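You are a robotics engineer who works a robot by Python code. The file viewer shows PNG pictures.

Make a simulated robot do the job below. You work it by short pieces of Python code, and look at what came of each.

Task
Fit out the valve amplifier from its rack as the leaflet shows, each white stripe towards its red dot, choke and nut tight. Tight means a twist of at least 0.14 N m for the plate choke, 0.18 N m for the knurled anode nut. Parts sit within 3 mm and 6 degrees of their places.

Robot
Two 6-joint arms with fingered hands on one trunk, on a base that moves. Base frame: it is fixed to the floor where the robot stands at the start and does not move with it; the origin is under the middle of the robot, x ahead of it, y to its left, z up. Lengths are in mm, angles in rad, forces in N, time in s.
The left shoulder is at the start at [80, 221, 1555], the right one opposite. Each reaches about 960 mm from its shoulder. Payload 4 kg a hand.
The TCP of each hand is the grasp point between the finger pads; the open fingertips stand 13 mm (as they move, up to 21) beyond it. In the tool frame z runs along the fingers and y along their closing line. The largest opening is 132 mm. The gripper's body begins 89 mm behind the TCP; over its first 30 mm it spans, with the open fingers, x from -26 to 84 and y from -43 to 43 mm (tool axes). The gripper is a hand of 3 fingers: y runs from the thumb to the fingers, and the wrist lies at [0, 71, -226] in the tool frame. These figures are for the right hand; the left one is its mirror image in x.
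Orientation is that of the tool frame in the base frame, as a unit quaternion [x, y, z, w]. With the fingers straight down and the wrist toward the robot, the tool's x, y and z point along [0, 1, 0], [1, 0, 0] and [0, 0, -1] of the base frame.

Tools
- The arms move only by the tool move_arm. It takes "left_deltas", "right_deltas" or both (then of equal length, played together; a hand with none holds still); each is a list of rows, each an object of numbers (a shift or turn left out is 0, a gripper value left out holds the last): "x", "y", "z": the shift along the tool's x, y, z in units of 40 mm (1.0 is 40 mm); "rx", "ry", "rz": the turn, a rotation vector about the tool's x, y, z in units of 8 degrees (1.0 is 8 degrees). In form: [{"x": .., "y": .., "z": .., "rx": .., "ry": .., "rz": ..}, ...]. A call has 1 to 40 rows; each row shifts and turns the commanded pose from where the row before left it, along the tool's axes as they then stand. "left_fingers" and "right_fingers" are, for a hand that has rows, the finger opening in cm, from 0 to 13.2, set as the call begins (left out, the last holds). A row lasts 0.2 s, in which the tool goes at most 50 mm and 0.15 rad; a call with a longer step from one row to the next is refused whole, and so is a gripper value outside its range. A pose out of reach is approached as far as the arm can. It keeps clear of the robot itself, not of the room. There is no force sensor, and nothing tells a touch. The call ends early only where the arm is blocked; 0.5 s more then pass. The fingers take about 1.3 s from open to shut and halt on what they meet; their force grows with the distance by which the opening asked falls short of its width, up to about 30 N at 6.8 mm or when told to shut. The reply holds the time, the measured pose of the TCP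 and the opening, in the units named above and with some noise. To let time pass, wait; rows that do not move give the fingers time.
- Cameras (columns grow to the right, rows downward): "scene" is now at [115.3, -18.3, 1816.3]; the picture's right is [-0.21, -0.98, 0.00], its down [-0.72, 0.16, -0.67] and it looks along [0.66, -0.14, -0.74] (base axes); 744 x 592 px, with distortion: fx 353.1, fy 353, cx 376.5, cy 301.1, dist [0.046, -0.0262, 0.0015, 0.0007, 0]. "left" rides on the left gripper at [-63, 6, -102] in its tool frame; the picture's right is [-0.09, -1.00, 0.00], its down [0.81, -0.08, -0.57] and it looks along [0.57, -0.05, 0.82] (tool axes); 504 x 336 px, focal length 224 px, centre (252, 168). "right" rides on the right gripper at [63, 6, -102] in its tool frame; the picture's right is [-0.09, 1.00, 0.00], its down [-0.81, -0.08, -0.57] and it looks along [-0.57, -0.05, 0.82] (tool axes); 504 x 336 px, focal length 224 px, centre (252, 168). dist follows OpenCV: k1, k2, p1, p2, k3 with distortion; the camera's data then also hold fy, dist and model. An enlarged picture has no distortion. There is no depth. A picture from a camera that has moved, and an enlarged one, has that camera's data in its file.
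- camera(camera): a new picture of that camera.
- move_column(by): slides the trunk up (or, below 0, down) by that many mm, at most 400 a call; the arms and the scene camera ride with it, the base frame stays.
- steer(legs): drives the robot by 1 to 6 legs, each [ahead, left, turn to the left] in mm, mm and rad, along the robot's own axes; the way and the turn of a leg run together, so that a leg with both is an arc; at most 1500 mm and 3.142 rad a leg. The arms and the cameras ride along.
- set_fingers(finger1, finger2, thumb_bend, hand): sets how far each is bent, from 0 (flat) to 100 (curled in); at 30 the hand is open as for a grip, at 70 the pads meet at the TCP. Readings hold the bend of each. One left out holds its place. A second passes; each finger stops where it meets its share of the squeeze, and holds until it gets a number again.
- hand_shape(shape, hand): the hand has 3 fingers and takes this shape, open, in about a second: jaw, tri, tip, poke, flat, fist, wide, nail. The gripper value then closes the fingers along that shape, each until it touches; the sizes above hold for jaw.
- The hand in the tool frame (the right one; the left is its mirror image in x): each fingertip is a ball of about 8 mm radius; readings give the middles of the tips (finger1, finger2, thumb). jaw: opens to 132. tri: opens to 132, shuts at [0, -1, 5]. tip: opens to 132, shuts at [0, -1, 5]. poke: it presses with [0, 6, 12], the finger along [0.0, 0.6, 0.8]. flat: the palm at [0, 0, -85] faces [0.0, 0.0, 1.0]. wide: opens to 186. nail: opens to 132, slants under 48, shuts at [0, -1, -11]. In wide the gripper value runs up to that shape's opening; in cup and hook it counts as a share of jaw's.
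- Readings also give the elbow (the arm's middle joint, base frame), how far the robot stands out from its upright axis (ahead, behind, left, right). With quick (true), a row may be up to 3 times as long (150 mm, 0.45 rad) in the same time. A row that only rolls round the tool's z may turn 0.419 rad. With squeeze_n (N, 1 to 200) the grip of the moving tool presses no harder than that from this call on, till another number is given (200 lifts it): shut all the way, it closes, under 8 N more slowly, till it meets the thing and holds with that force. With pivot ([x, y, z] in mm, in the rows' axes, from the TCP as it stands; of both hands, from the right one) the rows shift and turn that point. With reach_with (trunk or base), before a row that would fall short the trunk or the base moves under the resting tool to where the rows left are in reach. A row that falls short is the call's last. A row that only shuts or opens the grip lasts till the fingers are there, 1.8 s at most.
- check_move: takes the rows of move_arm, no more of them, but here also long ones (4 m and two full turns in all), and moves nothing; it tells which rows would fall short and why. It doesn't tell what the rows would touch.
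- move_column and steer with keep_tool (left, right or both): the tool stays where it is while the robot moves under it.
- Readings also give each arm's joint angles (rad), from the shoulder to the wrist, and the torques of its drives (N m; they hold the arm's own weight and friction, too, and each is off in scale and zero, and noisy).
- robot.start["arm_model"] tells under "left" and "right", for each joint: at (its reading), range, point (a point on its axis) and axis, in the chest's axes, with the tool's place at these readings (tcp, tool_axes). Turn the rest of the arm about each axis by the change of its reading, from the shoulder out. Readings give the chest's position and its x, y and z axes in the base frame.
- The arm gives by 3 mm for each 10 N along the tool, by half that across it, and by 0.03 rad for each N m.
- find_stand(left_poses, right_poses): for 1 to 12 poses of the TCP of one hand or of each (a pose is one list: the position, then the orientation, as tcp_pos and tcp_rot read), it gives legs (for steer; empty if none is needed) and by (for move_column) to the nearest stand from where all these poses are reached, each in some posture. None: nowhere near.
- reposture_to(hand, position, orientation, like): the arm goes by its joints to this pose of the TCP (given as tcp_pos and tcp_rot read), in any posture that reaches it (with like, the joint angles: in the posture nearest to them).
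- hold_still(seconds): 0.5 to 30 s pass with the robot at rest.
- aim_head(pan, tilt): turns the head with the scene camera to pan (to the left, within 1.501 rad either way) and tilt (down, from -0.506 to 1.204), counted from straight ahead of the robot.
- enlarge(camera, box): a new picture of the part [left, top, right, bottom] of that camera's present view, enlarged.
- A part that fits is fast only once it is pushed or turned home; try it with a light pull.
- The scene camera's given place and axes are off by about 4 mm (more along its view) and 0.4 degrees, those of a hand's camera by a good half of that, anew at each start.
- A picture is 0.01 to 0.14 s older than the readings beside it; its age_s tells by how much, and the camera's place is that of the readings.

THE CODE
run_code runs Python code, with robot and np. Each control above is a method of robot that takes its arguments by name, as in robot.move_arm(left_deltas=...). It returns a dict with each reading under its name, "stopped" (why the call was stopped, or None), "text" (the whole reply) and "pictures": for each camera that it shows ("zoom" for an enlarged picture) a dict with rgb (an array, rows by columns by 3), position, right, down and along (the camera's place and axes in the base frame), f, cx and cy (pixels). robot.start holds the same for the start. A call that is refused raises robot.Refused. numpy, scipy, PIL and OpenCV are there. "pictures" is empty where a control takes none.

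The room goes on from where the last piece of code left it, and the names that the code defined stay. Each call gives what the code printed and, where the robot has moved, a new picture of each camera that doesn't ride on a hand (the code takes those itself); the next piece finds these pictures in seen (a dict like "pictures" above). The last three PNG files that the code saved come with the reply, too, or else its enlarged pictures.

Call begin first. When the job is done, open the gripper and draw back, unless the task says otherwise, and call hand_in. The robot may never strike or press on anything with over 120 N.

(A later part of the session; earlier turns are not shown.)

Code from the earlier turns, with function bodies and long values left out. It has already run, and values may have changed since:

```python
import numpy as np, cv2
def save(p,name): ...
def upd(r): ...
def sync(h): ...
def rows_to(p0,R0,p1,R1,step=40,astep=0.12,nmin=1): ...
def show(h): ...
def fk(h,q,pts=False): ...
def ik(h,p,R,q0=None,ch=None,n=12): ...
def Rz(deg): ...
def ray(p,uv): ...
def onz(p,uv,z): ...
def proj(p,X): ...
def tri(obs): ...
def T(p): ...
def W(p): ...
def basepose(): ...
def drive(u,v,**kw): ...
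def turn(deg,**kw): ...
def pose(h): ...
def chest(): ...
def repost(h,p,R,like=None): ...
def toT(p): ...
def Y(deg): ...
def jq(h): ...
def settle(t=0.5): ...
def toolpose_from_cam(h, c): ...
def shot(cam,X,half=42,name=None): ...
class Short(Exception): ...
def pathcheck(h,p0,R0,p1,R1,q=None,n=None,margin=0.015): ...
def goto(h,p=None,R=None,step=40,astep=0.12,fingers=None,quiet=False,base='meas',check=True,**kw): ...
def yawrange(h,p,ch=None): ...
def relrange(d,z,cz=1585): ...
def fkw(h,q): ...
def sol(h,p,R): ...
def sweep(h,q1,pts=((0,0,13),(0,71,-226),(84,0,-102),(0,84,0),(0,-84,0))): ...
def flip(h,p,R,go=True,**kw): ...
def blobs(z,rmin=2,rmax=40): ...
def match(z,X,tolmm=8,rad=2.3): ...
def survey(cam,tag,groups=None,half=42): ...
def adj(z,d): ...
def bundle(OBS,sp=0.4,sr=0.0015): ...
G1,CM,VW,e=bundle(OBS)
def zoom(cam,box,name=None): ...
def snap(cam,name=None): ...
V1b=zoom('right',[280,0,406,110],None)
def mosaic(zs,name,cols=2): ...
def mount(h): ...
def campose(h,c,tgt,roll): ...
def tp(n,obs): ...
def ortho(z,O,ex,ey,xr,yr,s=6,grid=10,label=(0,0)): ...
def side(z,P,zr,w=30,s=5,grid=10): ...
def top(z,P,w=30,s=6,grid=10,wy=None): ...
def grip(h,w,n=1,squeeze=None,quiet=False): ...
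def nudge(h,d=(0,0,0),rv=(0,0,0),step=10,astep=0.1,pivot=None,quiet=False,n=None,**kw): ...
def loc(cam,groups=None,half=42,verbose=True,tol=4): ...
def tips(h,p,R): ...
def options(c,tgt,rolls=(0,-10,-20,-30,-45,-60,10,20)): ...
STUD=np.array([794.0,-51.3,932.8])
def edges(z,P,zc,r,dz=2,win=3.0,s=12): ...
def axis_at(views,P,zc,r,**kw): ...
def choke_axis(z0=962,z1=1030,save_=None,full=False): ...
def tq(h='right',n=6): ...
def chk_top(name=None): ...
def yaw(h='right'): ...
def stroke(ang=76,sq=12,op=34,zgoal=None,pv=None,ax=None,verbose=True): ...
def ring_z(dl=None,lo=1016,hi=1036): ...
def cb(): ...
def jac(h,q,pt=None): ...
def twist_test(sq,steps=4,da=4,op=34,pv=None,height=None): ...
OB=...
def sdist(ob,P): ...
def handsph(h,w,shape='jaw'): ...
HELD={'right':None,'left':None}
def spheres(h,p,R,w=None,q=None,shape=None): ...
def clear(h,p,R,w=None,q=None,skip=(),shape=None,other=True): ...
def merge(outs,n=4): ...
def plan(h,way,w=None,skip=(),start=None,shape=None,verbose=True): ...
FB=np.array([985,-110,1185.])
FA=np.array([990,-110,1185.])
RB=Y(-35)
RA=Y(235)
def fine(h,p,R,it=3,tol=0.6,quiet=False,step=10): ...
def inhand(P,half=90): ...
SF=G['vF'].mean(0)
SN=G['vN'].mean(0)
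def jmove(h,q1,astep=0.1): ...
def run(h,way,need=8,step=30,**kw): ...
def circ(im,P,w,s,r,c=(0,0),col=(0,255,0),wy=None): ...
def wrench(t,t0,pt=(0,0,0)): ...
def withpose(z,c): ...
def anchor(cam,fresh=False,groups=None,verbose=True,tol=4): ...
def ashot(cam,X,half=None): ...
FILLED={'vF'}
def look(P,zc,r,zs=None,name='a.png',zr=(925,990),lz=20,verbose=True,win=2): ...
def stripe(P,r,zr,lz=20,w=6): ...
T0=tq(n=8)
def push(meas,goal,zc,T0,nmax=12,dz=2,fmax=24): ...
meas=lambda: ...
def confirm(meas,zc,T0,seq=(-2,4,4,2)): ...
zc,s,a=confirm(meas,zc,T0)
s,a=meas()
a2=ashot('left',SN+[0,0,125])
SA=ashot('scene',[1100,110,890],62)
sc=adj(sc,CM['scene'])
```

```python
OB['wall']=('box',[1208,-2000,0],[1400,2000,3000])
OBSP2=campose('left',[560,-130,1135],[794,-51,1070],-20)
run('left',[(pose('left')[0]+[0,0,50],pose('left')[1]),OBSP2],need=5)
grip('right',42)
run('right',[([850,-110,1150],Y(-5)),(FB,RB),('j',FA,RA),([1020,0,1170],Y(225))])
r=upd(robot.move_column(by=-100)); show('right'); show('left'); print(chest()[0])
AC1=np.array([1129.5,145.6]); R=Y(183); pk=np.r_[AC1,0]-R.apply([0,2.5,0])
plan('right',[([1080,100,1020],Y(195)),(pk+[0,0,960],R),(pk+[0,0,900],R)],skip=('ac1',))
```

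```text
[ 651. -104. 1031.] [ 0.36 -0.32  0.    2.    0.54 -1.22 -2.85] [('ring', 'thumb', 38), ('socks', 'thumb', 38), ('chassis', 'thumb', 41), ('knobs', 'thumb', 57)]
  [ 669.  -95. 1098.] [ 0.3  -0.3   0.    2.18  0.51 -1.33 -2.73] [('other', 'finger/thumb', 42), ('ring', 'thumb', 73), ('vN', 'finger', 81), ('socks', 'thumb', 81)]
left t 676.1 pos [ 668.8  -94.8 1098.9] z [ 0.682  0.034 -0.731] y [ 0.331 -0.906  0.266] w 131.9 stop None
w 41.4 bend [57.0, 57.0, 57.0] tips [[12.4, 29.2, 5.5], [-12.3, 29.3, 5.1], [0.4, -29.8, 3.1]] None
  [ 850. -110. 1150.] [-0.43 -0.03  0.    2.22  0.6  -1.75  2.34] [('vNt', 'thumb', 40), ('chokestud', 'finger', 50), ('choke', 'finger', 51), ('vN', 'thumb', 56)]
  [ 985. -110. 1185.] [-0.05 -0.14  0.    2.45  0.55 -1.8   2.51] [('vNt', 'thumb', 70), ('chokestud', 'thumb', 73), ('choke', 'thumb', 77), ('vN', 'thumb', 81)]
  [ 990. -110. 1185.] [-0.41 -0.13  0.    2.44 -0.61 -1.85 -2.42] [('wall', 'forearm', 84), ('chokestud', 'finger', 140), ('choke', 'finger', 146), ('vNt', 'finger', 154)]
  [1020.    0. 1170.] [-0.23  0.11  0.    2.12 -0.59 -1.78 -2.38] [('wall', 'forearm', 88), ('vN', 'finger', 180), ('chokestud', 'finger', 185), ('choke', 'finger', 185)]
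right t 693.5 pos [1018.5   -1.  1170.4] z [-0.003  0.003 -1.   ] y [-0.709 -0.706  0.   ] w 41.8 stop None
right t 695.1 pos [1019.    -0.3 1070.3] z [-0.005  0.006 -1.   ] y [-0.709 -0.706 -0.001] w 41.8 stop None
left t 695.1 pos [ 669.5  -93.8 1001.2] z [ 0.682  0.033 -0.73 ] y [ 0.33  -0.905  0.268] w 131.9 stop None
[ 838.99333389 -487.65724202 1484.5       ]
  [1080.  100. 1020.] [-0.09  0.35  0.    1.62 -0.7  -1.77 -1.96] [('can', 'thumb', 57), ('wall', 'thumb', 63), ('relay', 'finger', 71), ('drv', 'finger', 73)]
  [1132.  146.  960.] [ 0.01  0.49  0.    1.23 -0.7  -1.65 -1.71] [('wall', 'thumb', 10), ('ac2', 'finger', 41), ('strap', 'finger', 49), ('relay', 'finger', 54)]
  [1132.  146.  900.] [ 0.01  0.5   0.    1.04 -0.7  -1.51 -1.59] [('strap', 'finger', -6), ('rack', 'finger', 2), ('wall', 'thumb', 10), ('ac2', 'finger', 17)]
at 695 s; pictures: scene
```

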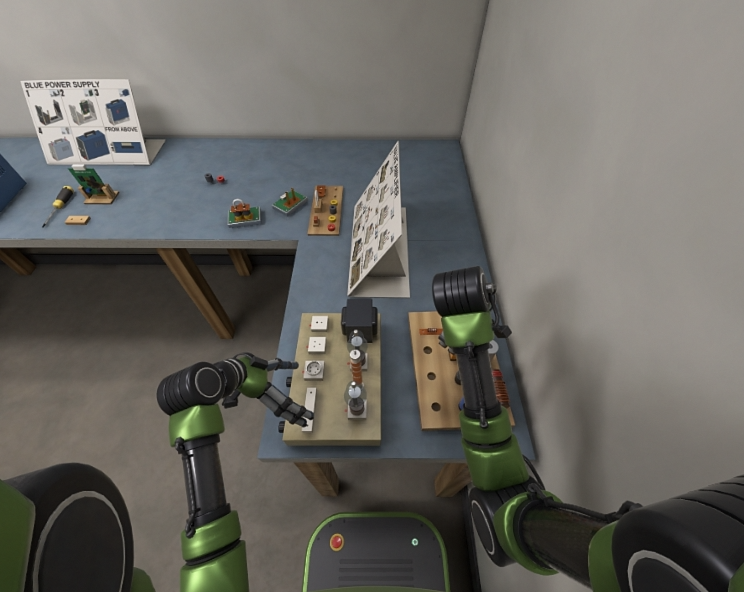

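```python
run('right',[([1080,100,1020],Y(195)),([1110,110,990],Y(190))]); settle(1.0)
C1=shot('right',[1120,135,895],70)
run('right',[(pk+[-8,0,950],R)]); settle(1.0)
C2=shot('right',[1120,135,895],100); C2a=shot('right',[1129.5,145.6,897],42); C2b=shot('right',[1125,99,897],50)
mosaic([C1,C2,C2a,C2b],'a.png')
```

```text
[1080.  100. 1020.] [-0.09  0.35  0.    1.62 -0.7  -1.77 -1.96] [('can', 'thumb', 57), ('wall', 'thumb', 63), ('relay', 'finger', 71), ('drv', 'finger', 73)]
  [1110.  110.  990.] [-0.03  0.37  0.    1.5  -0.7  -1.71 -1.87] [('wall', 'thumb', 32), ('can', 'finger', 41), ('relay', 'finger', 48), ('ac2', 'thumb', 65)]
right t 697.8 pos [1109.8  108.6  987.6] z [ 0.  0. -1.] y [-0.985 -0.171  0.   ] w 41.8 stop None
  [1124.  146.  950.] [-0.    0.49  0.    1.2  -0.7  -1.63 -1.68] [('wall', 'thumb', 18), ('ac1', 'thumb', 27), ('ac2', 'finger', 36), ('strap', 'finger', 39)]
right t 699.7 pos [1124.9  146.8  953.5] z [-0.     0.003 -1.   ] y [-0.998 -0.057  0.   ] w 41.8 stop None
at 701 s; pictures: scene, a.png
```

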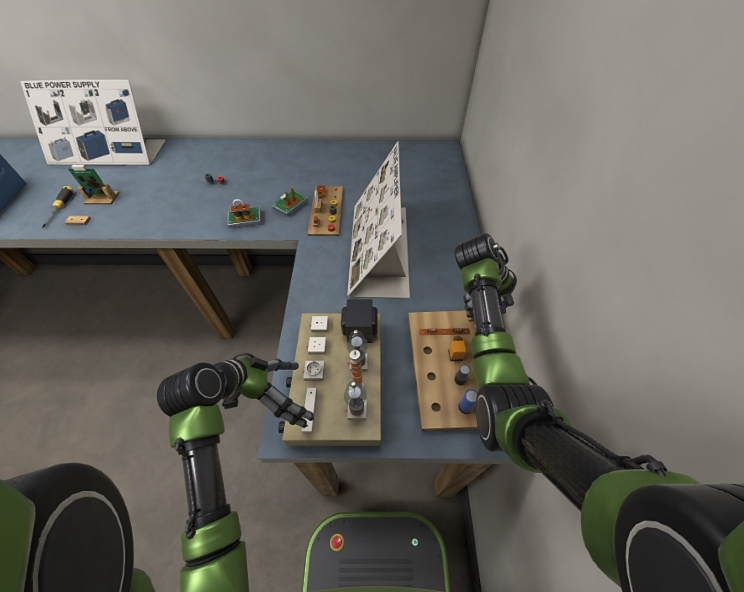

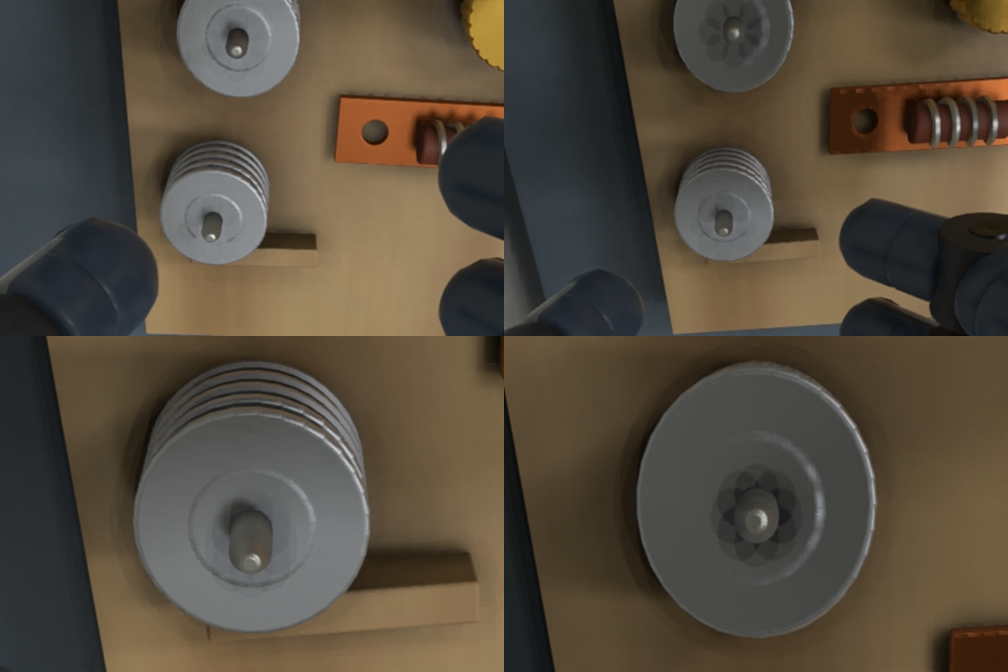

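```python
t1=tp('ac1 tip',[(C1,(211,236)),(C2a,(252,563-336)),(V1b,(304,77)),(SA,(431,213))])
t2=tp('ac2 tip',[(C1,(236,51)),(C2b,(756-504,521-336)),(V1b,(293,211)),(SA,(437,296))])
tp('strap hole',[(C1,(375,131)),(C2,(865-504,121)),(V1b,(181,158)),(SA,(347,272))])
tp('bar corner',[(C1,(316,267)),(C2a,(478,621-336)),(V1b,(204,43))])
anchor('left',True); LZ=ashot('left',[1128,140,895],42)
mosaic([top(C2a,[1129.5,145.6,902],25,10,5),top(C2b,[1125,99,902],25,10,5),side(LZ,t1,(875,925),25,10,5)],'a.png',cols=3)
```

```text
ac1 tip [1128.9  146.1  912.6] [0.19, 0.32, 0.57, 0.93]
ac2 tip [1124.7   99.4  912.5] [0.36, 0.44, 0.8, 0.88]
strap hole [1088.5  125.6  887. ] [0.37, 0.34, 0.6, 0.45]
bar corner [1100.2  164.7  893.1] [0.28, 0.27, 0.29]
left holes {'relay': 3, 'drv': 2, 'coil': 3} err [0.11 0.17] d [ 0.5765  0.4487  0.9233 -0.0001 -0.0002 -0.0003]
at 701 s; pictures: a.png
```

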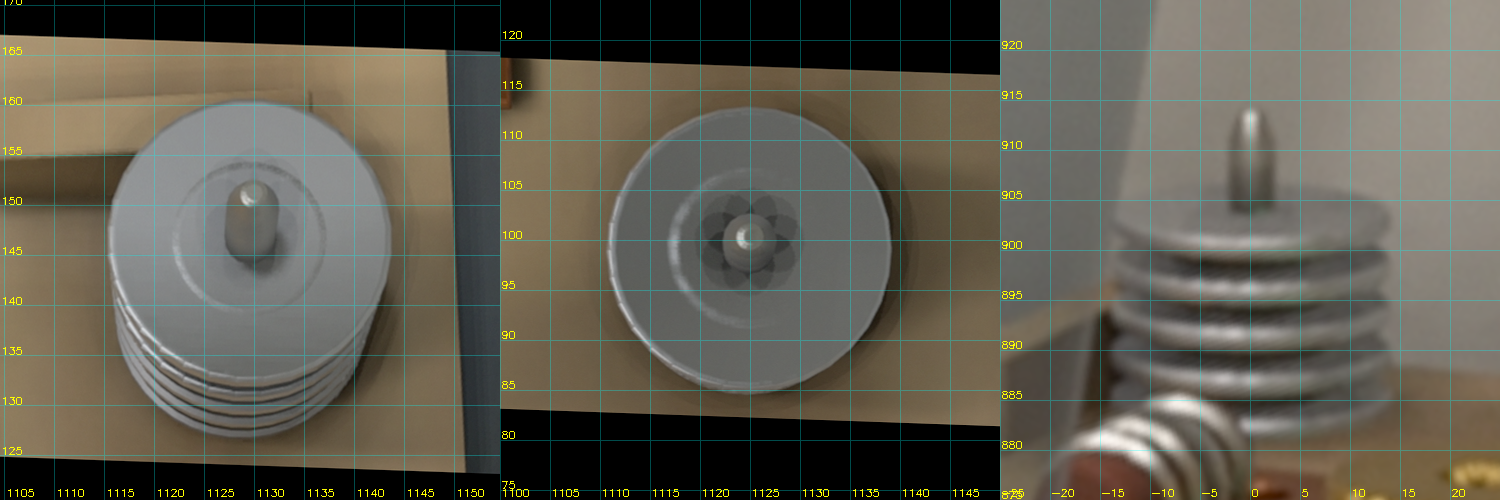

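```python
OB['bar1']=('box',[1100,159,884],[1137,166,893.5]); OB['bar2']=('box',[1104,69,884],[1141,77,893.5])
OB['strap']=('box',[958,113,884],[1100,136,887.5]); OB['strapR']=('box',[978,116,884],[1081,132,898])
OB['ac1']=('cyl',[1129.5,146],14,884,905); OB['ac2']=('cyl',[1124.9,99.1],14,884,905); OB['nut']=('cyl',[1060,91],13.5,884,900)
AC1=np.array([1129.5,146.0]); R=Y(205); pk=np.r_[AC1,0]-R.apply([0,2.6,0])
run('right',[(pk+[0,0,935],R)],skip=('ac1',)); plan('right',[(pk+[0,0,902],R)],skip=('ac1',)); 
fine('right',pk+[0,0,925],R); a=shot('right',np.r_[AC1,900],50)
mosaic([top(a,np.r_[AC1,904],25,10,5),snap('right')],'a.png')
```

```text
[1132.  147.  935.] [ 0.02  0.41  0.    1.28 -0.63 -1.38 -2.  ] [('wall', 'thumb', 15), ('ac2', 'finger', 20), ('bar1', 'finger', 30), ('strapR', 'finger', 31)]
right t 701.9 pos [1132.2  147.2  934.4] z [ 0.002  0.004 -1.   ] y [-0.909 -0.417 -0.003] w 41.8 stop None
  [1132.  147.  902.] [ 0.02  0.41  0.    1.18 -0.64 -1.3  -1.94] [('rack', 'finger', 4), ('strap', 'finger', 5), ('bar1', 'finger', 5), ('ac2', 'finger', 6)]
right t 704.9 pos [1133.   147.6  924.9] z [-0.002  0.001 -1.   ] y [-0.903 -0.429  0.001] w 41.8 stop None
at 705 s; pictures: scene, a.png
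```

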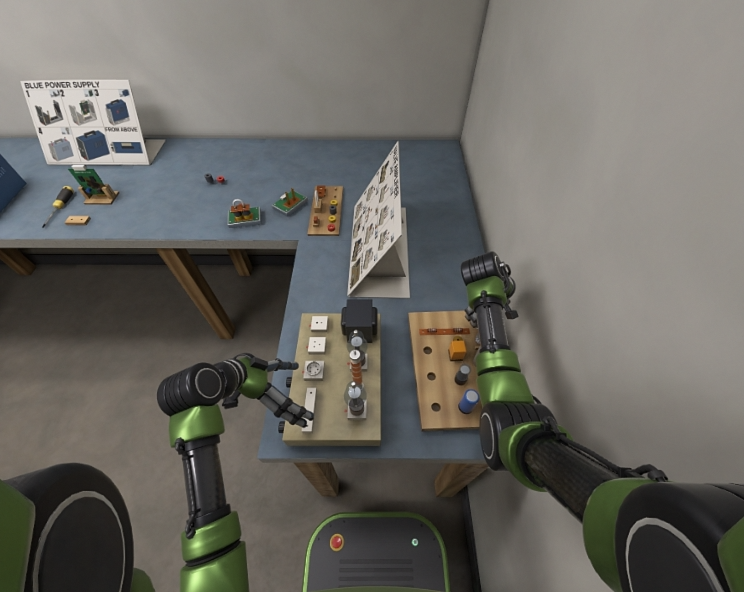

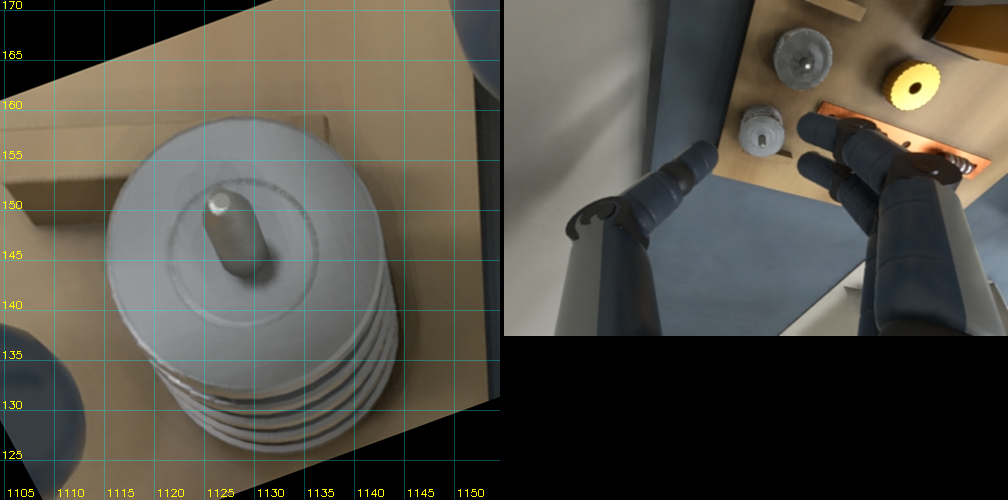

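```python
def rel_pick(Pmeas,off,z,R=None):
    """Pmeas: part centre as seen just now by the hand's own camera"""
    p,R0=pose('right'); R=R or R0; t=np.r_[Pmeas[:2],z]-R.apply([0,off,0]); t[2]=z
    nudge('right',np.r_[(t-p)[:2],0],quiet=True); nudge('right',[0,0,t[2]-p[2]],step=6,quiet=True); settle(0.6); show('right')
rel_pick(np.array([1129.0,145.5]),2.6,902)
h0=inhand([0,2,5]); grip('right',0,squeeze=14); settle(0.5); h1=inhand([0,2,5])
nudge('right',[0,0,10],step=3,quiet=True); nudge('right',[0,0,25],step=8); settle(0.5); h2=inhand([0,2,5])
LZ=ashot('left',[1128,140,915],42)
mosaic([h0,h1,h2,side(LZ,np.r_[AC1,0],(875,945),40,4.8,5)],'a.png')
```

```text
right t 707.2 pos [1131.6  144.   901.8] z [-0.002  0.001 -1.   ] y [-0.903 -0.429  0.001] w 41.8 stop None
w 21.4 bend [65.0, 63.0, 64.0] tips [[11.0, 15.2, 5.0], [-11.6, 19.5, 5.0], [0.0, -17.7, 3.1]] None
right t 712.1 pos [1129.4  145.1  938. ] z [-0.002  0.001 -1.   ] y [-0.903 -0.429  0.001] w 20.3 stop None
at 713 s; pictures: scene, a.png
```

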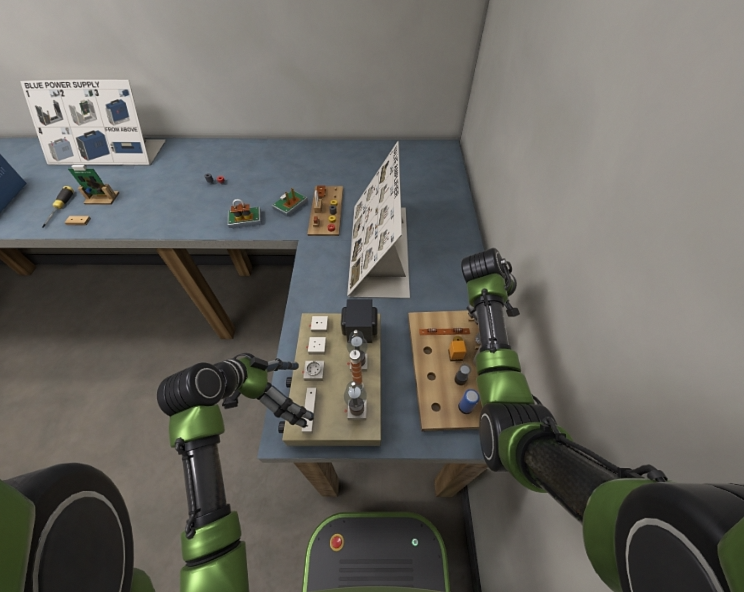

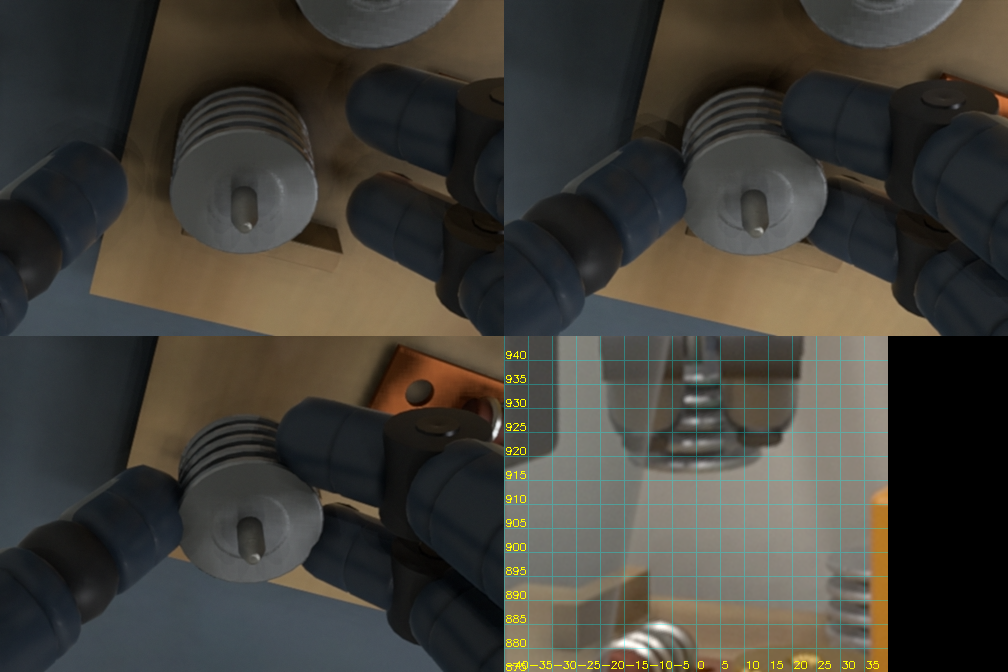

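```python
CAPH=[(0,2,8,14),(0,2,-6,5)]; HELD['right']=CAPH; OB.pop('ac1')
run('right',[([1115,130,990],Y(205)),([1020,0,1070],Y(225))])
r=upd(robot.move_column(by=100))
RP=Y(0); pl=SF*[1,1,0]-RP.apply([0,2.2,0])
run('right',[(FA,RA),('j',FB,RB),([880,0,1150],Y(-10)),(pl+[0,0,1125],RP)],step=25)
fine('right',pl+[0,0,1112],RP)
anchor('left',True); anchor('scene')
TF=np.r_[SF[:2],1078]
a=ashot('left',TF+[0,0,12]); b=ashot('scene',TF); c=shot('right',TF+[0,0,15],70)
mosaic([side(a,TF,(1055,1125),30,8,5),top(b,TF,30,8,5),top(c,TF,30,8,5)],'a.png',cols=3)
```

```text
[1115.  130.  990.] [-0.01  0.38  0.    1.49 -0.63 -1.54 -2.08] [('wall', 'thumb', 27), ('ac2', 'held', 33), ('bar1', 'held', 39), ('rack', 'held', 45)]
  [1020.    0. 1070.] [-0.23  0.1   0.    2.12 -0.59 -1.77 -2.38] [('can', 'finger', 39), ('wall', 'thumb', 45), ('relay', 'finger', 60), ('drv', 'finger', 68)]
right t 715.4 pos [1020.8    1.5 1069.7] z [ 0.004 -0.001 -1.   ] y [-0.71  -0.704 -0.002] w 20.2 stop None
  [ 990. -110. 1185.] [-0.41 -0.13  0.    2.44 -0.61 -1.84 -2.42] [('wall', 'forearm', 83), ('vN', 'finger', 184), ('drv', 'held', 185), ('choke', 'finger', 190)]
  [ 985. -110. 1185.] [-0.05 -0.15  0.    2.45  0.55 -1.79  2.5 ] [('wall', 'forearm', 83), ('chokestud', 'finger', 143), ('choke', 'held', 148), ('vN', 'finger', 159)]
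  [ 880.    0. 1150.] [-0.26  0.18  0.    1.96  0.64 -1.75  2.25] [('vFt', 'thumb', 84), ('vF', 'thumb', 87), ('wall', 'forearm', 88), ('chokestud', 'thumb', 88)]
  [ 792.    9. 1125.] [-0.43  0.28  0.    1.74  0.63 -1.66  2.18] [('vFt', 'held', 25), ('vF', 'held', 43), ('chokestud', 'finger', 43), ('choke', 'finger', 44)]
right t 733.2 pos [ 793.6   10.  1126.3] z [-0.001 -0.004 -1.   ] y [ 1.    -0.006 -0.001] w 19.4 stop None
right t 736.7 pos [ 792.7    8.4 1112.2] z [ 0.    -0.003 -1.   ] y [1.    0.003 0.   ] w 19.4 stop None
left holes {'relay': 3, 'drv': 3} err [0.05 0.15] d [ 0.6995 -0.3094 -0.0849  0.0008  0.0005  0.0003]
scene holes {'cap': 2, 'relay': 3, 'drv': 4, 'coil': 3} err [0.26 0.36] d [ 0.0464  0.0648 -0.3762  0.0002 -0.0001 -0.0004]
at 737 s; pictures: scene, a.png
```

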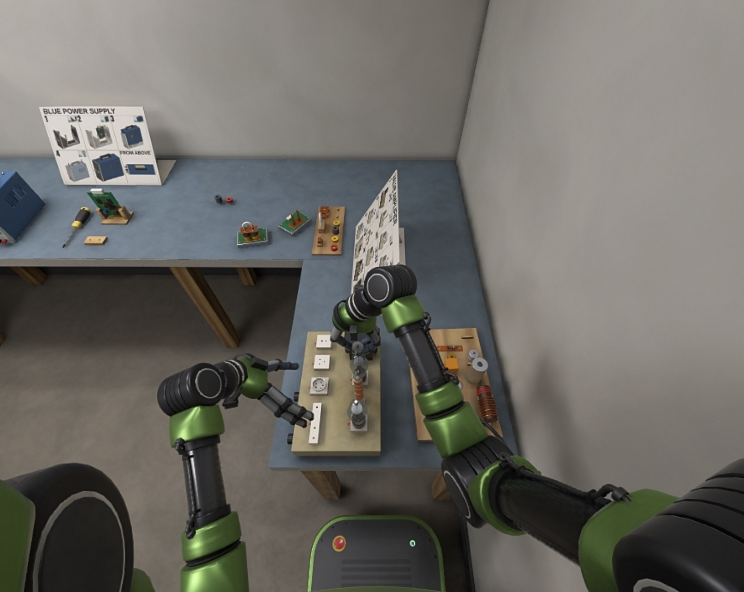

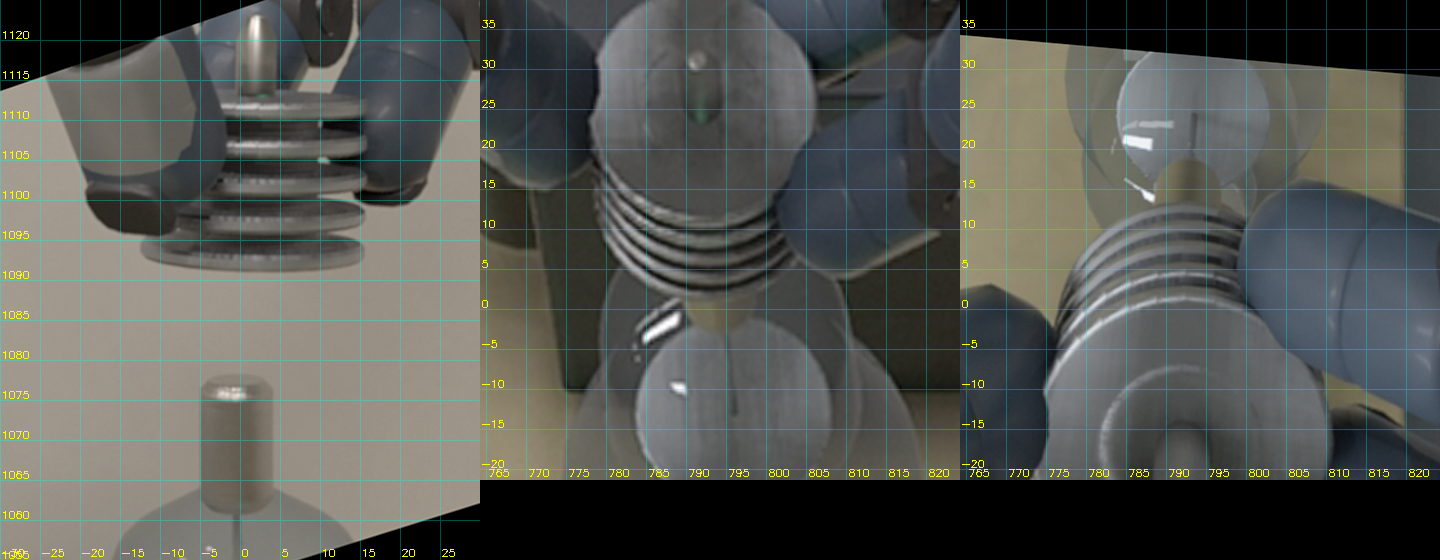

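```python
def cap_look(TF,zb,name='a.png',re=True):
    if re: anchor('left',verbose=False); anchor('scene',verbose=False)
    a=ashot('left',TF+[0,0,12]); b=ashot('scene',TF)
    p,R=pose('right'); c=shot('right',p+[0,0,-12],60)
    mosaic([side(a,TF,(1055,1125),22,10,5),side(b,TF,(1035,1140),22,10*2/3*1.0,5),side(c,TF,(1055,1125),22,10,5)],name,cols=3)
    return a,b,c
a,b,c=cap_look(TF,1093)
print('valve',edges(a,TF,1069,4.5,win=2)[:2],edges(b,TF,1062,4.5,win=2))
print('cap',edges(a,TF,1093.5,14,dz=0.7)[:2],edges(b,TF,1103,14)[:2],edges(b,TF,1112,14)[:2],'pin',edges(a,TF,1117,2.5,dz=1.5)[:2])
```

```text
valve (np.float64(-0.43094120022446125), np.float64(9.104529130853308)) (np.float64(-1.260680765449702), np.float64(9.730118367125598), array([0.99383918, 0.11083177, 0.        ]))
cap (np.float64(1.592962615625761), np.float64(27.94986046237647)) (np.float64(-0.419716240435581), np.float64(27.359256969512003)) (np.float64(0.41027478845734855), np.float64(27.1853062171616)) pin (np.float64(2.0365667268410053), np.float64(5.143553167795337))
at 737 s; pictures: a.png
```

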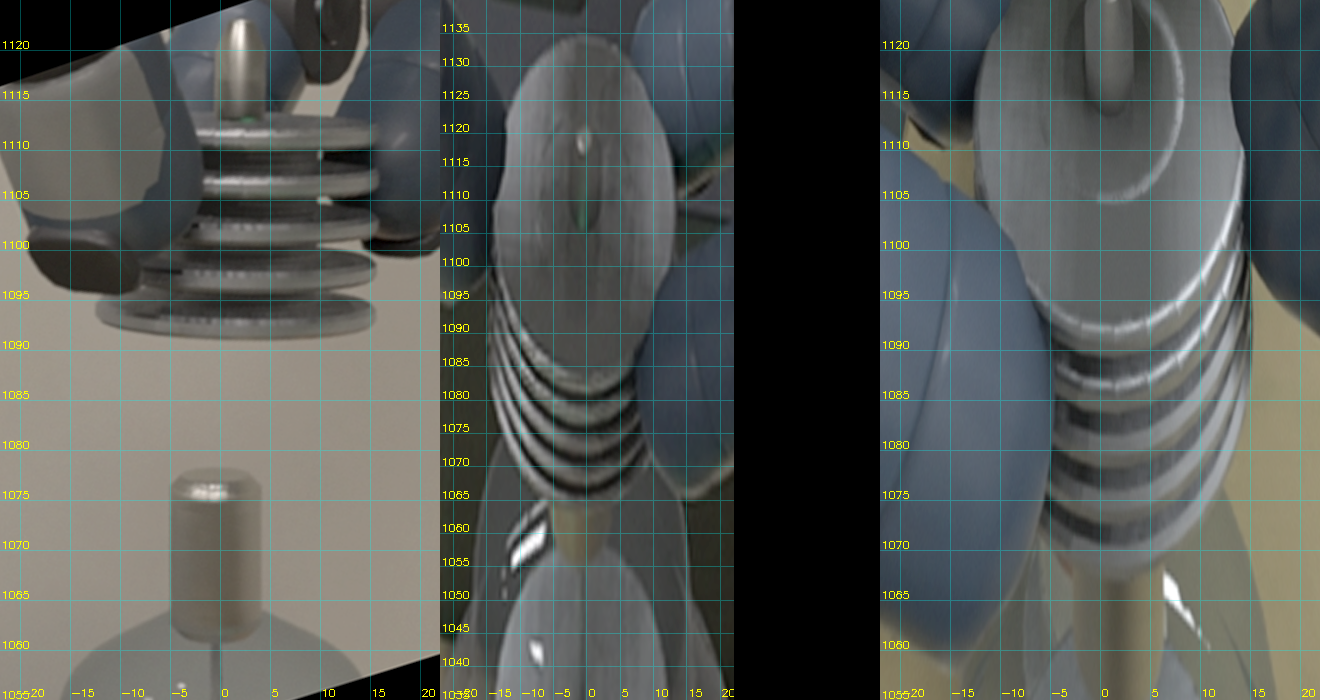

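```python
nudge('right',[-0.6,1.97,-12],[-0.7,-1.1,0],pivot=[0,2.2,19],step=5); settle(1.0)
a,b,c=cap_look(TF,1081)
print('valve',edges(a,TF,1069,4.5,win=2)[:2])
print('cap',edges(a,TF,1081.5,14,dz=0.7)[:2],'pin',edges(a,TF,1105,2.5,dz=1.5)[:2])
```

```text
right t 738.0 pos [ 791.1   10.3 1099.8] z [ 0.015 -0.013 -1.   ] y [ 1.    -0.003  0.016] w 19.4 stop None
valve (np.float64(-0.4208960179144916), np.float64(9.09780522600883))
cap (np.float64(-0.14768397594749505), np.float64(27.892080543093577)) pin (np.float64(-0.03960439941409066), np.float64(5.135800081195775))
at 739 s; pictures: scene, a.png
```

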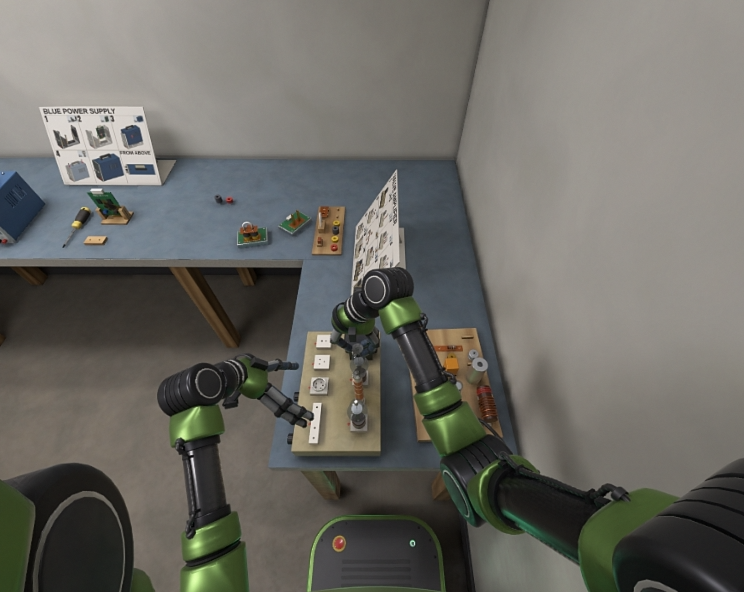

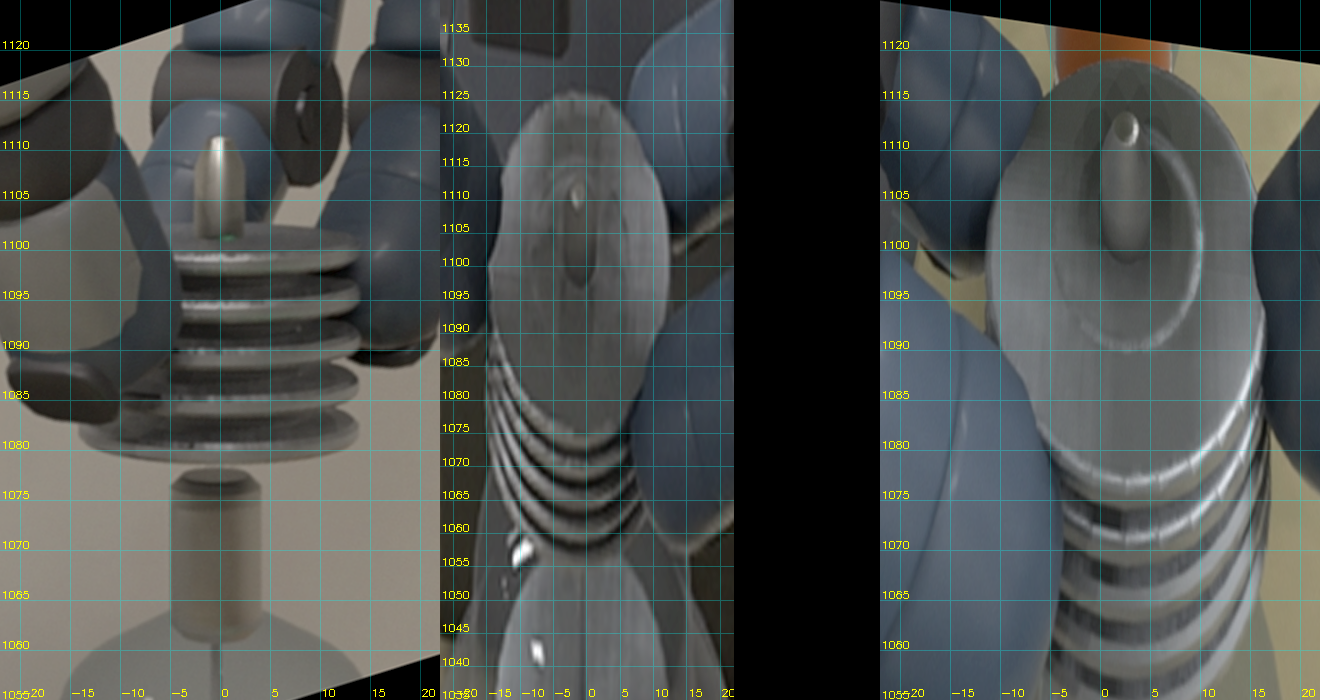

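```python
def tracker(P,xr,zr,zref,lz,rng=25,cam='left'):
    a=ashot(cam,P+[0,0,lz]); d=np.array(P[:2],float)-a['position'][:2]; d/=np.linalg.norm(d); ex=np.array([d[1],-d[0],0]); s=8
    tpl=ortho(a,[P[0],P[1],0],ex,[0,0,1],xr,zr,s,0)
    def meas():
        anchor(cam,verbose=False); a=ashot(cam,P+[0,0,lz])
        im=ortho(a,[P[0],P[1],0],ex,[0,0,1],(xr[0]-3,xr[1]+3),(zr[0]-rng,zr[1]+3),s,0)
        m=cv2.matchTemplate(im,tpl,cv2.TM_CCOEFF_NORMED); _,sc,_,(x,y)=cv2.minMaxLoc(m)
        return dict(lat=round(x/s-3,2),top=round(zref+3-y/s,2),sc=round(sc,2)),a
    return meas
meas=tracker(TF,(-3.5,9),(1086,1112),1111.4,12)
nudge('right',[0.3,0.45,-1.5]); settle(0.8); s,a=meas(); T0=tq(n=8); zc=s['top']; print(s)
pics=[]
for i in range(4):
    nudge('right',[0,0,-1.5],quiet=True); settle(0.5); zc-=1.5; s,a=meas(); print(round(zc,2),s,wrench(tq(),T0)); pics.append(side(a,TF,(1055,1115),22,7,5))
    if s['top']-zc>1.8: break
mosaic(pics,'a.png',cols=4)
```

```text
right t 739.6 pos [ 791.3   10.5 1097.2] z [ 0.015 -0.013 -1.   ] y [ 1.    -0.003  0.016] w 19.4 stop None
{'lat': -0.38, 'top': 1110.03, 'sc': 0.99}
1108.53 {'lat': -0.75, 'top': 1108.03, 'sc': 0.98} [-0.52 -0.26  0.56  0.01 -0.15 -0.05]
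1107.03 {'lat': -1.25, 'top': 1106.15, 'sc': 0.96} [-0.04  0.89  0.07 -0.22  0.05  0.05]
1105.53 {'lat': -1.0, 'top': 1104.28, 'sc': 0.94} [-0.8   0.04  0.26  0.   -0.03  0.01]
1104.03 {'lat': -1.12, 'top': 1102.9, 'sc': 0.92} [ 0.28  0.52  0.21 -0.13  0.06  0.05]
at 754 s; pictures: scene, a.png
```

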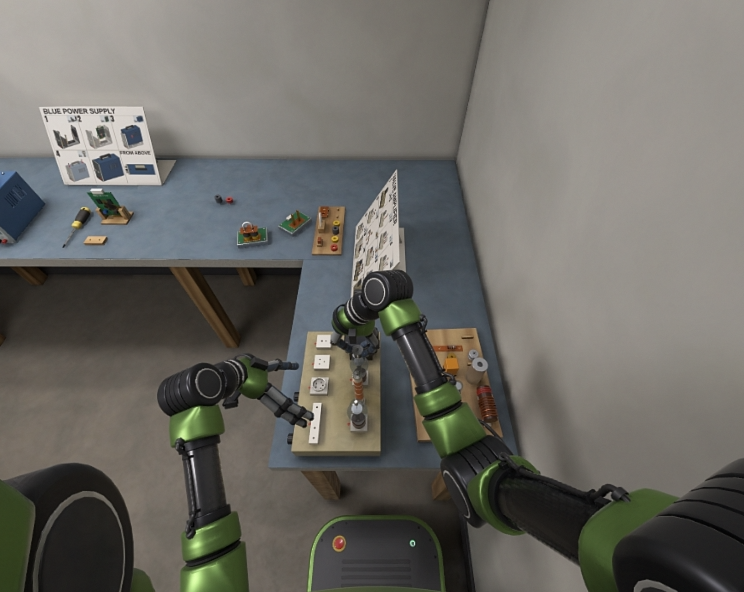

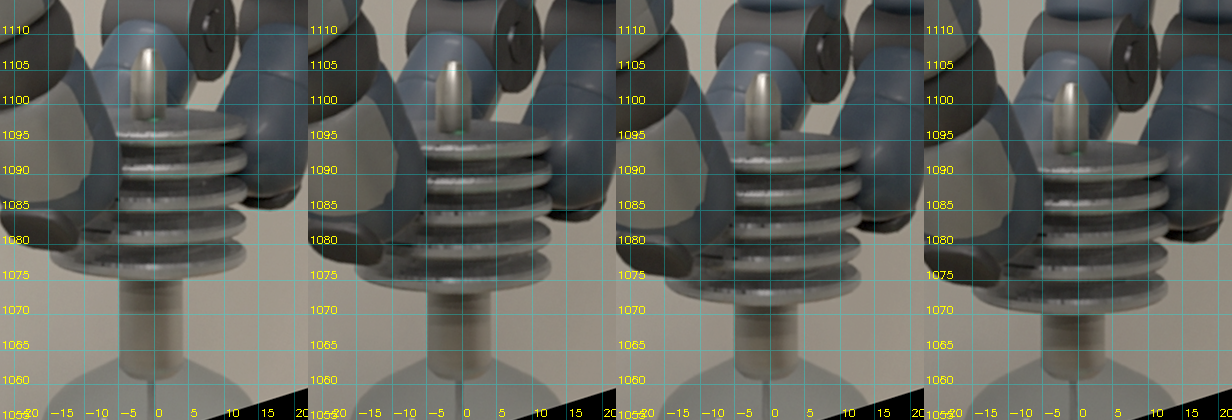

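```python
zc=s['top']; zc,s,a=push(meas,1093.5,zc,T0,nmax=9,dz=2,fmax=15)
mosaic([side(a,TF,(1050,1110),22,9,5),side(ashot('left',STUD*[1,1,0]+[0,0,1085]),STUD,(1050,1110),22,9,5)],'a.png')
```

```text
1100.9 {'lat': -0.62, 'top': 1100.4, 'sc': 0.88} [ 0.4   0.74  0.53 -0.22  0.08  0.09] [ 790.1   11.3 1090.1]
1098.9 {'lat': -0.62, 'top': 1098.65, 'sc': 0.86} [-0.31  0.07  0.22  0.   -0.04  0.  ] [ 791.    10.9 1087.5]
1096.9 {'lat': -1.0, 'top': 1096.4, 'sc': 0.83} [-1.19  1.73 -1.02 -0.39 -0.18  0.15] [ 790.9   12.2 1085.9]
1094.9 {'lat': -1.25, 'top': 1096.03, 'sc': 0.84} [-0.57 -0.34 -1.24  0.11 -0.01 -0.02] [ 790.4   11.3 1085. ]
1092.9 {'lat': -1.62, 'top': 1095.9, 'sc': 0.86} [-0.67  1.19 -4.71 -0.21 -0.13  0.02] [ 790.3   11.5 1085.4]
1090.9 {'lat': -1.38, 'top': 1095.9, 'sc': 0.87} [-0.62  1.25 -6.95 -0.39 -0.11  0.11] [ 790.4   11.2 1085.2]
1088.9 {'lat': -1.25, 'top': 1095.9, 'sc': 0.89} [ -1.72   2.   -10.99  -0.48  -0.26   0.14] [ 790.9   12.7 1083.4]
1086.9 {'lat': -1.25, 'top': 1095.78, 'sc': 0.91} [ -1.24   1.39 -14.24  -0.34  -0.09   0.1 ] [ 791.5   10.9 1082.8]
1084.9 {'lat': -1.38, 'top': 1095.78, 'sc': 0.86} [ -1.67   3.   -14.7   -0.73  -0.08   0.22] [ 789.1   12.7 1080.7]
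at 780 s; pictures: scene, a.png
```

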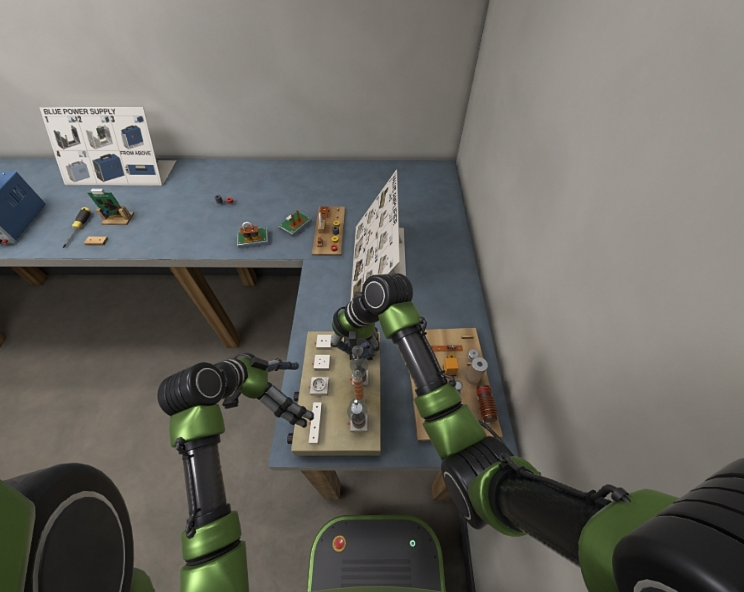

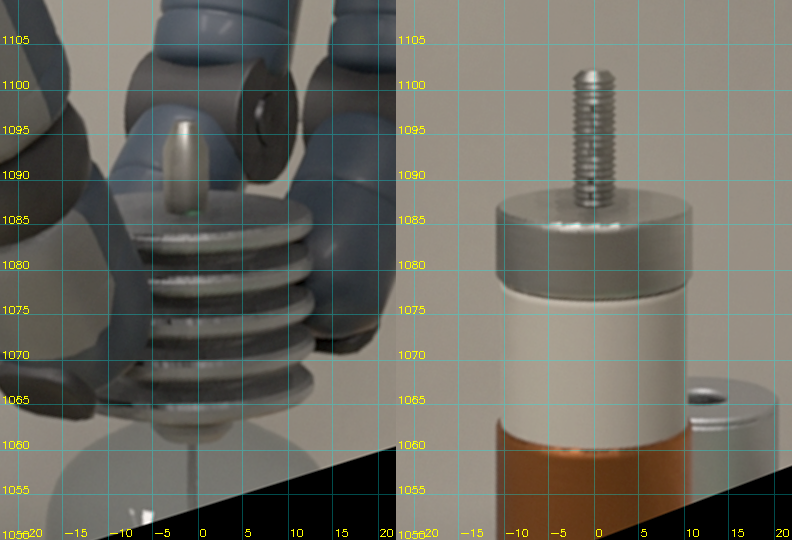

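```python
zc,s,a=confirm(meas,zc,T0,seq=(4,4,2,2,1.5))
mosaic([side(a,TF,(1050,1110),22,9,5)],'a.png')
```

```text
1088.9 {'lat': -1.0, 'top': 1095.9, 'sc': 0.89} [-0.61  0.53 -8.03 -0.22  0.02  0.05]
1092.9 {'lat': -0.75, 'top': 1095.9, 'sc': 0.91} [-1.17  0.34 -2.9  -0.05 -0.03 -0.02]
1094.9 {'lat': -0.75, 'top': 1096.78, 'sc': 0.9} [-0.62  1.12  0.14 -0.25 -0.08  0.09]
1096.9 {'lat': -0.5, 'top': 1099.15, 'sc': 0.91} [-0.58  0.43  0.96 -0.15 -0.07  0.09]
1098.4 {'lat': -0.5, 'top': 1100.53, 'sc': 0.91} [ 0.47  0.36  0.14 -0.13  0.14  0.02]
at 794 s; pictures: scene, a.png
```

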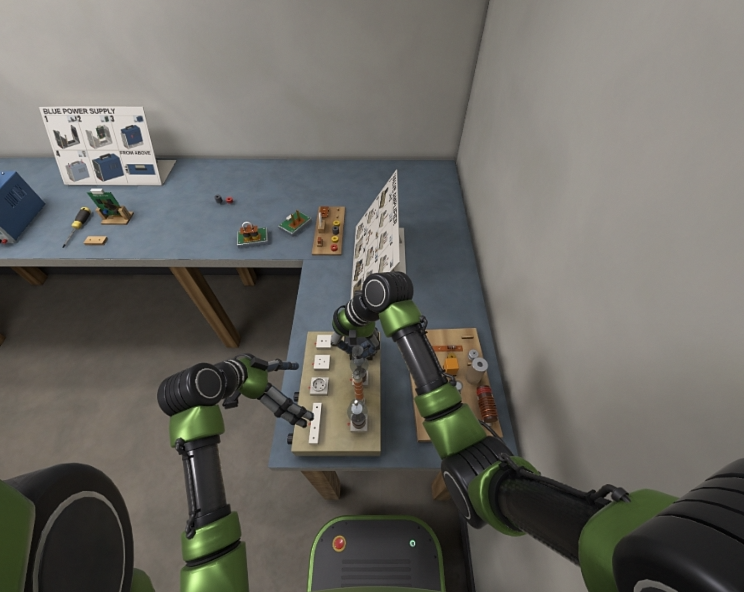

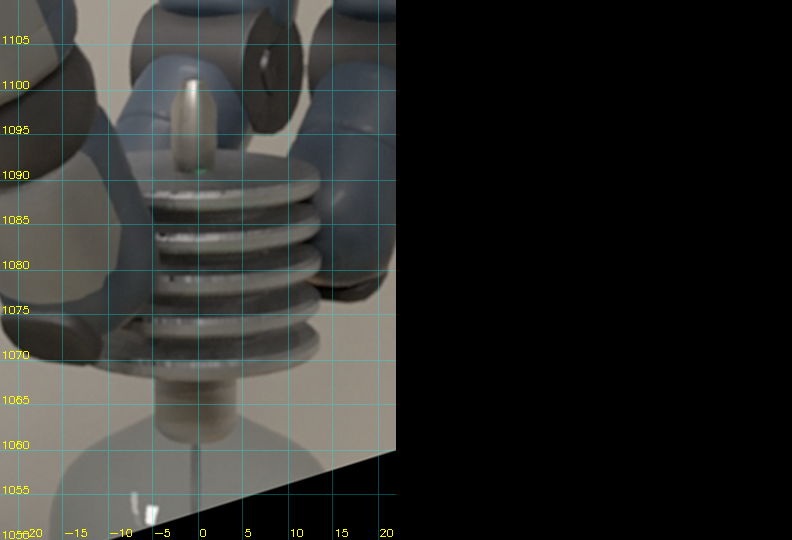

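```python
nudge('right',[0,0,-6],step=2); settle(0.5); print(meas()[0],wrench(tq(),T0))
grip('right',42); HELD['right']=None; nudge('right',[0,0,45],step=10); settle(0.5)
OB['capF']=('cyl',SF[:2],14,1064,1087); OB['capFp']=('cyl',SF[:2],2.5,1087,1097); OB['choke']=('cyl',[794,-51.3],11,920,1087); OB['chokestud']=('cyl',[794,-51.3],2.5,1087,1102.5)
anchor('left',verbose=False); a=ashot('left',TF+[0,0,5]); mosaic([side(a,TF,(1050,1110),22,9,5)],'a.png')
run('right',[([870,0,1160],Y(-10)),(FB,RB),('j',FA,RA),([1020,0,1170],Y(225))])
r=upd(robot.move_column(by=-100))
AC2=np.array([1124.9,99.1]); R=Y(186); pk=np.r_[AC2,0]-R.apply([0,2.4,0])
run('right',[([1090,100,1020],Y(195)),(pk+[0,0,985],R)]); plan('right',[(pk+[0,0,930],R),(pk+[0,0,902],R)],skip=('ac2',))
```

```text
right t 795.2 pos [ 790.9   10.2 1081.5] z [ 0.014 -0.014 -1.   ] y [ 1.    -0.003  0.014] w 19.9 stop None
{'lat': 0.0, 'top': 1095.65, 'sc': 0.9} [ 0.16  0.49 -2.3  -0.14 -0.03  0.08]
w 41.6 bend [58.0, 58.0, 57.0] tips [[11.7, 27.5, 4.9], [-11.4, 28.4, 5.0], [-0.2, -29.1, 2.9]] None
right t 800.1 pos [ 790.6   11.3 1125.7] z [ 0.014 -0.014 -1.   ] y [ 1.    -0.003  0.014] w 42.1 stop None
  [ 870.    0. 1160.] [-0.28  0.2   0.    1.96  0.63 -1.76  2.29] [('capFp', 'thumb', 26), ('capF', 'thumb', 31), ('vFt', 'thumb', 42), ('chokestud', 'finger', 54)]
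  [ 985. -110. 1185.] [-0.05 -0.15  0.    2.45  0.54 -1.79  2.51] [('capFp', 'thumb', 73), ('capF', 'thumb', 74), ('chokestud', 'thumb', 82), ('choke', 'thumb', 86)]
  [ 990. -110. 1185.] [-0.41 -0.13  0.    2.44 -0.61 -1.85 -2.42] [('wall', 'forearm', 83), ('chokestud', 'finger', 137), ('choke', 'finger', 143), ('vNt', 'finger', 154)]
  [1020.    0. 1170.] [-0.23  0.11  0.    2.12 -0.59 -1.78 -2.38] [('wall', 'forearm', 87), ('vN', 'finger', 180), ('chokestud', 'finger', 183), ('choke', 'finger', 183)]
right t 815.8 pos [1021.7    0.9 1169.3] z [ 0.003 -0.003 -1.   ] y [-0.71  -0.704 -0.   ] w 42.1 stop None
  [1090.  100. 1020.] [-0.07  0.35  0.    1.62 -0.7  -1.75 -1.97] [('wall', 'thumb', 53), ('can', 'finger', 55), ('relay', 'finger', 71), ('drv', 'finger', 73)]
  [1127.   99.  985.] [ 0.01  0.35  0.    1.51 -0.7  -1.72 -1.84] [('wall', 'thumb', 14), ('can', 'finger', 27), ('relay', 'finger', 47), ('ac2', 'finger', 68)]
right t 820.2 pos [1125.6  100.   986.6] z [ 0.002  0.003 -1.   ] y [-0.994 -0.106 -0.003] w 42.1 stop None
  [1127.   99.  930.] [ 0.    0.34  0.    1.37 -0.69 -1.61 -1.74] [('relay', 'finger', 11), ('wall', 'thumb', 14), ('strapR', 'finger', 23), ('bar2', 'finger', 24)]
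  [1127.   99.  902.] [ 0.    0.34  0.    1.29 -0.69 -1.55 -1.68] [('bar2', 'finger', 0), ('strap', 'finger', 2), ('rack', 'finger', 4), ('strapR', 'finger', 5)]
at 820 s; pictures: scene, a.png
```

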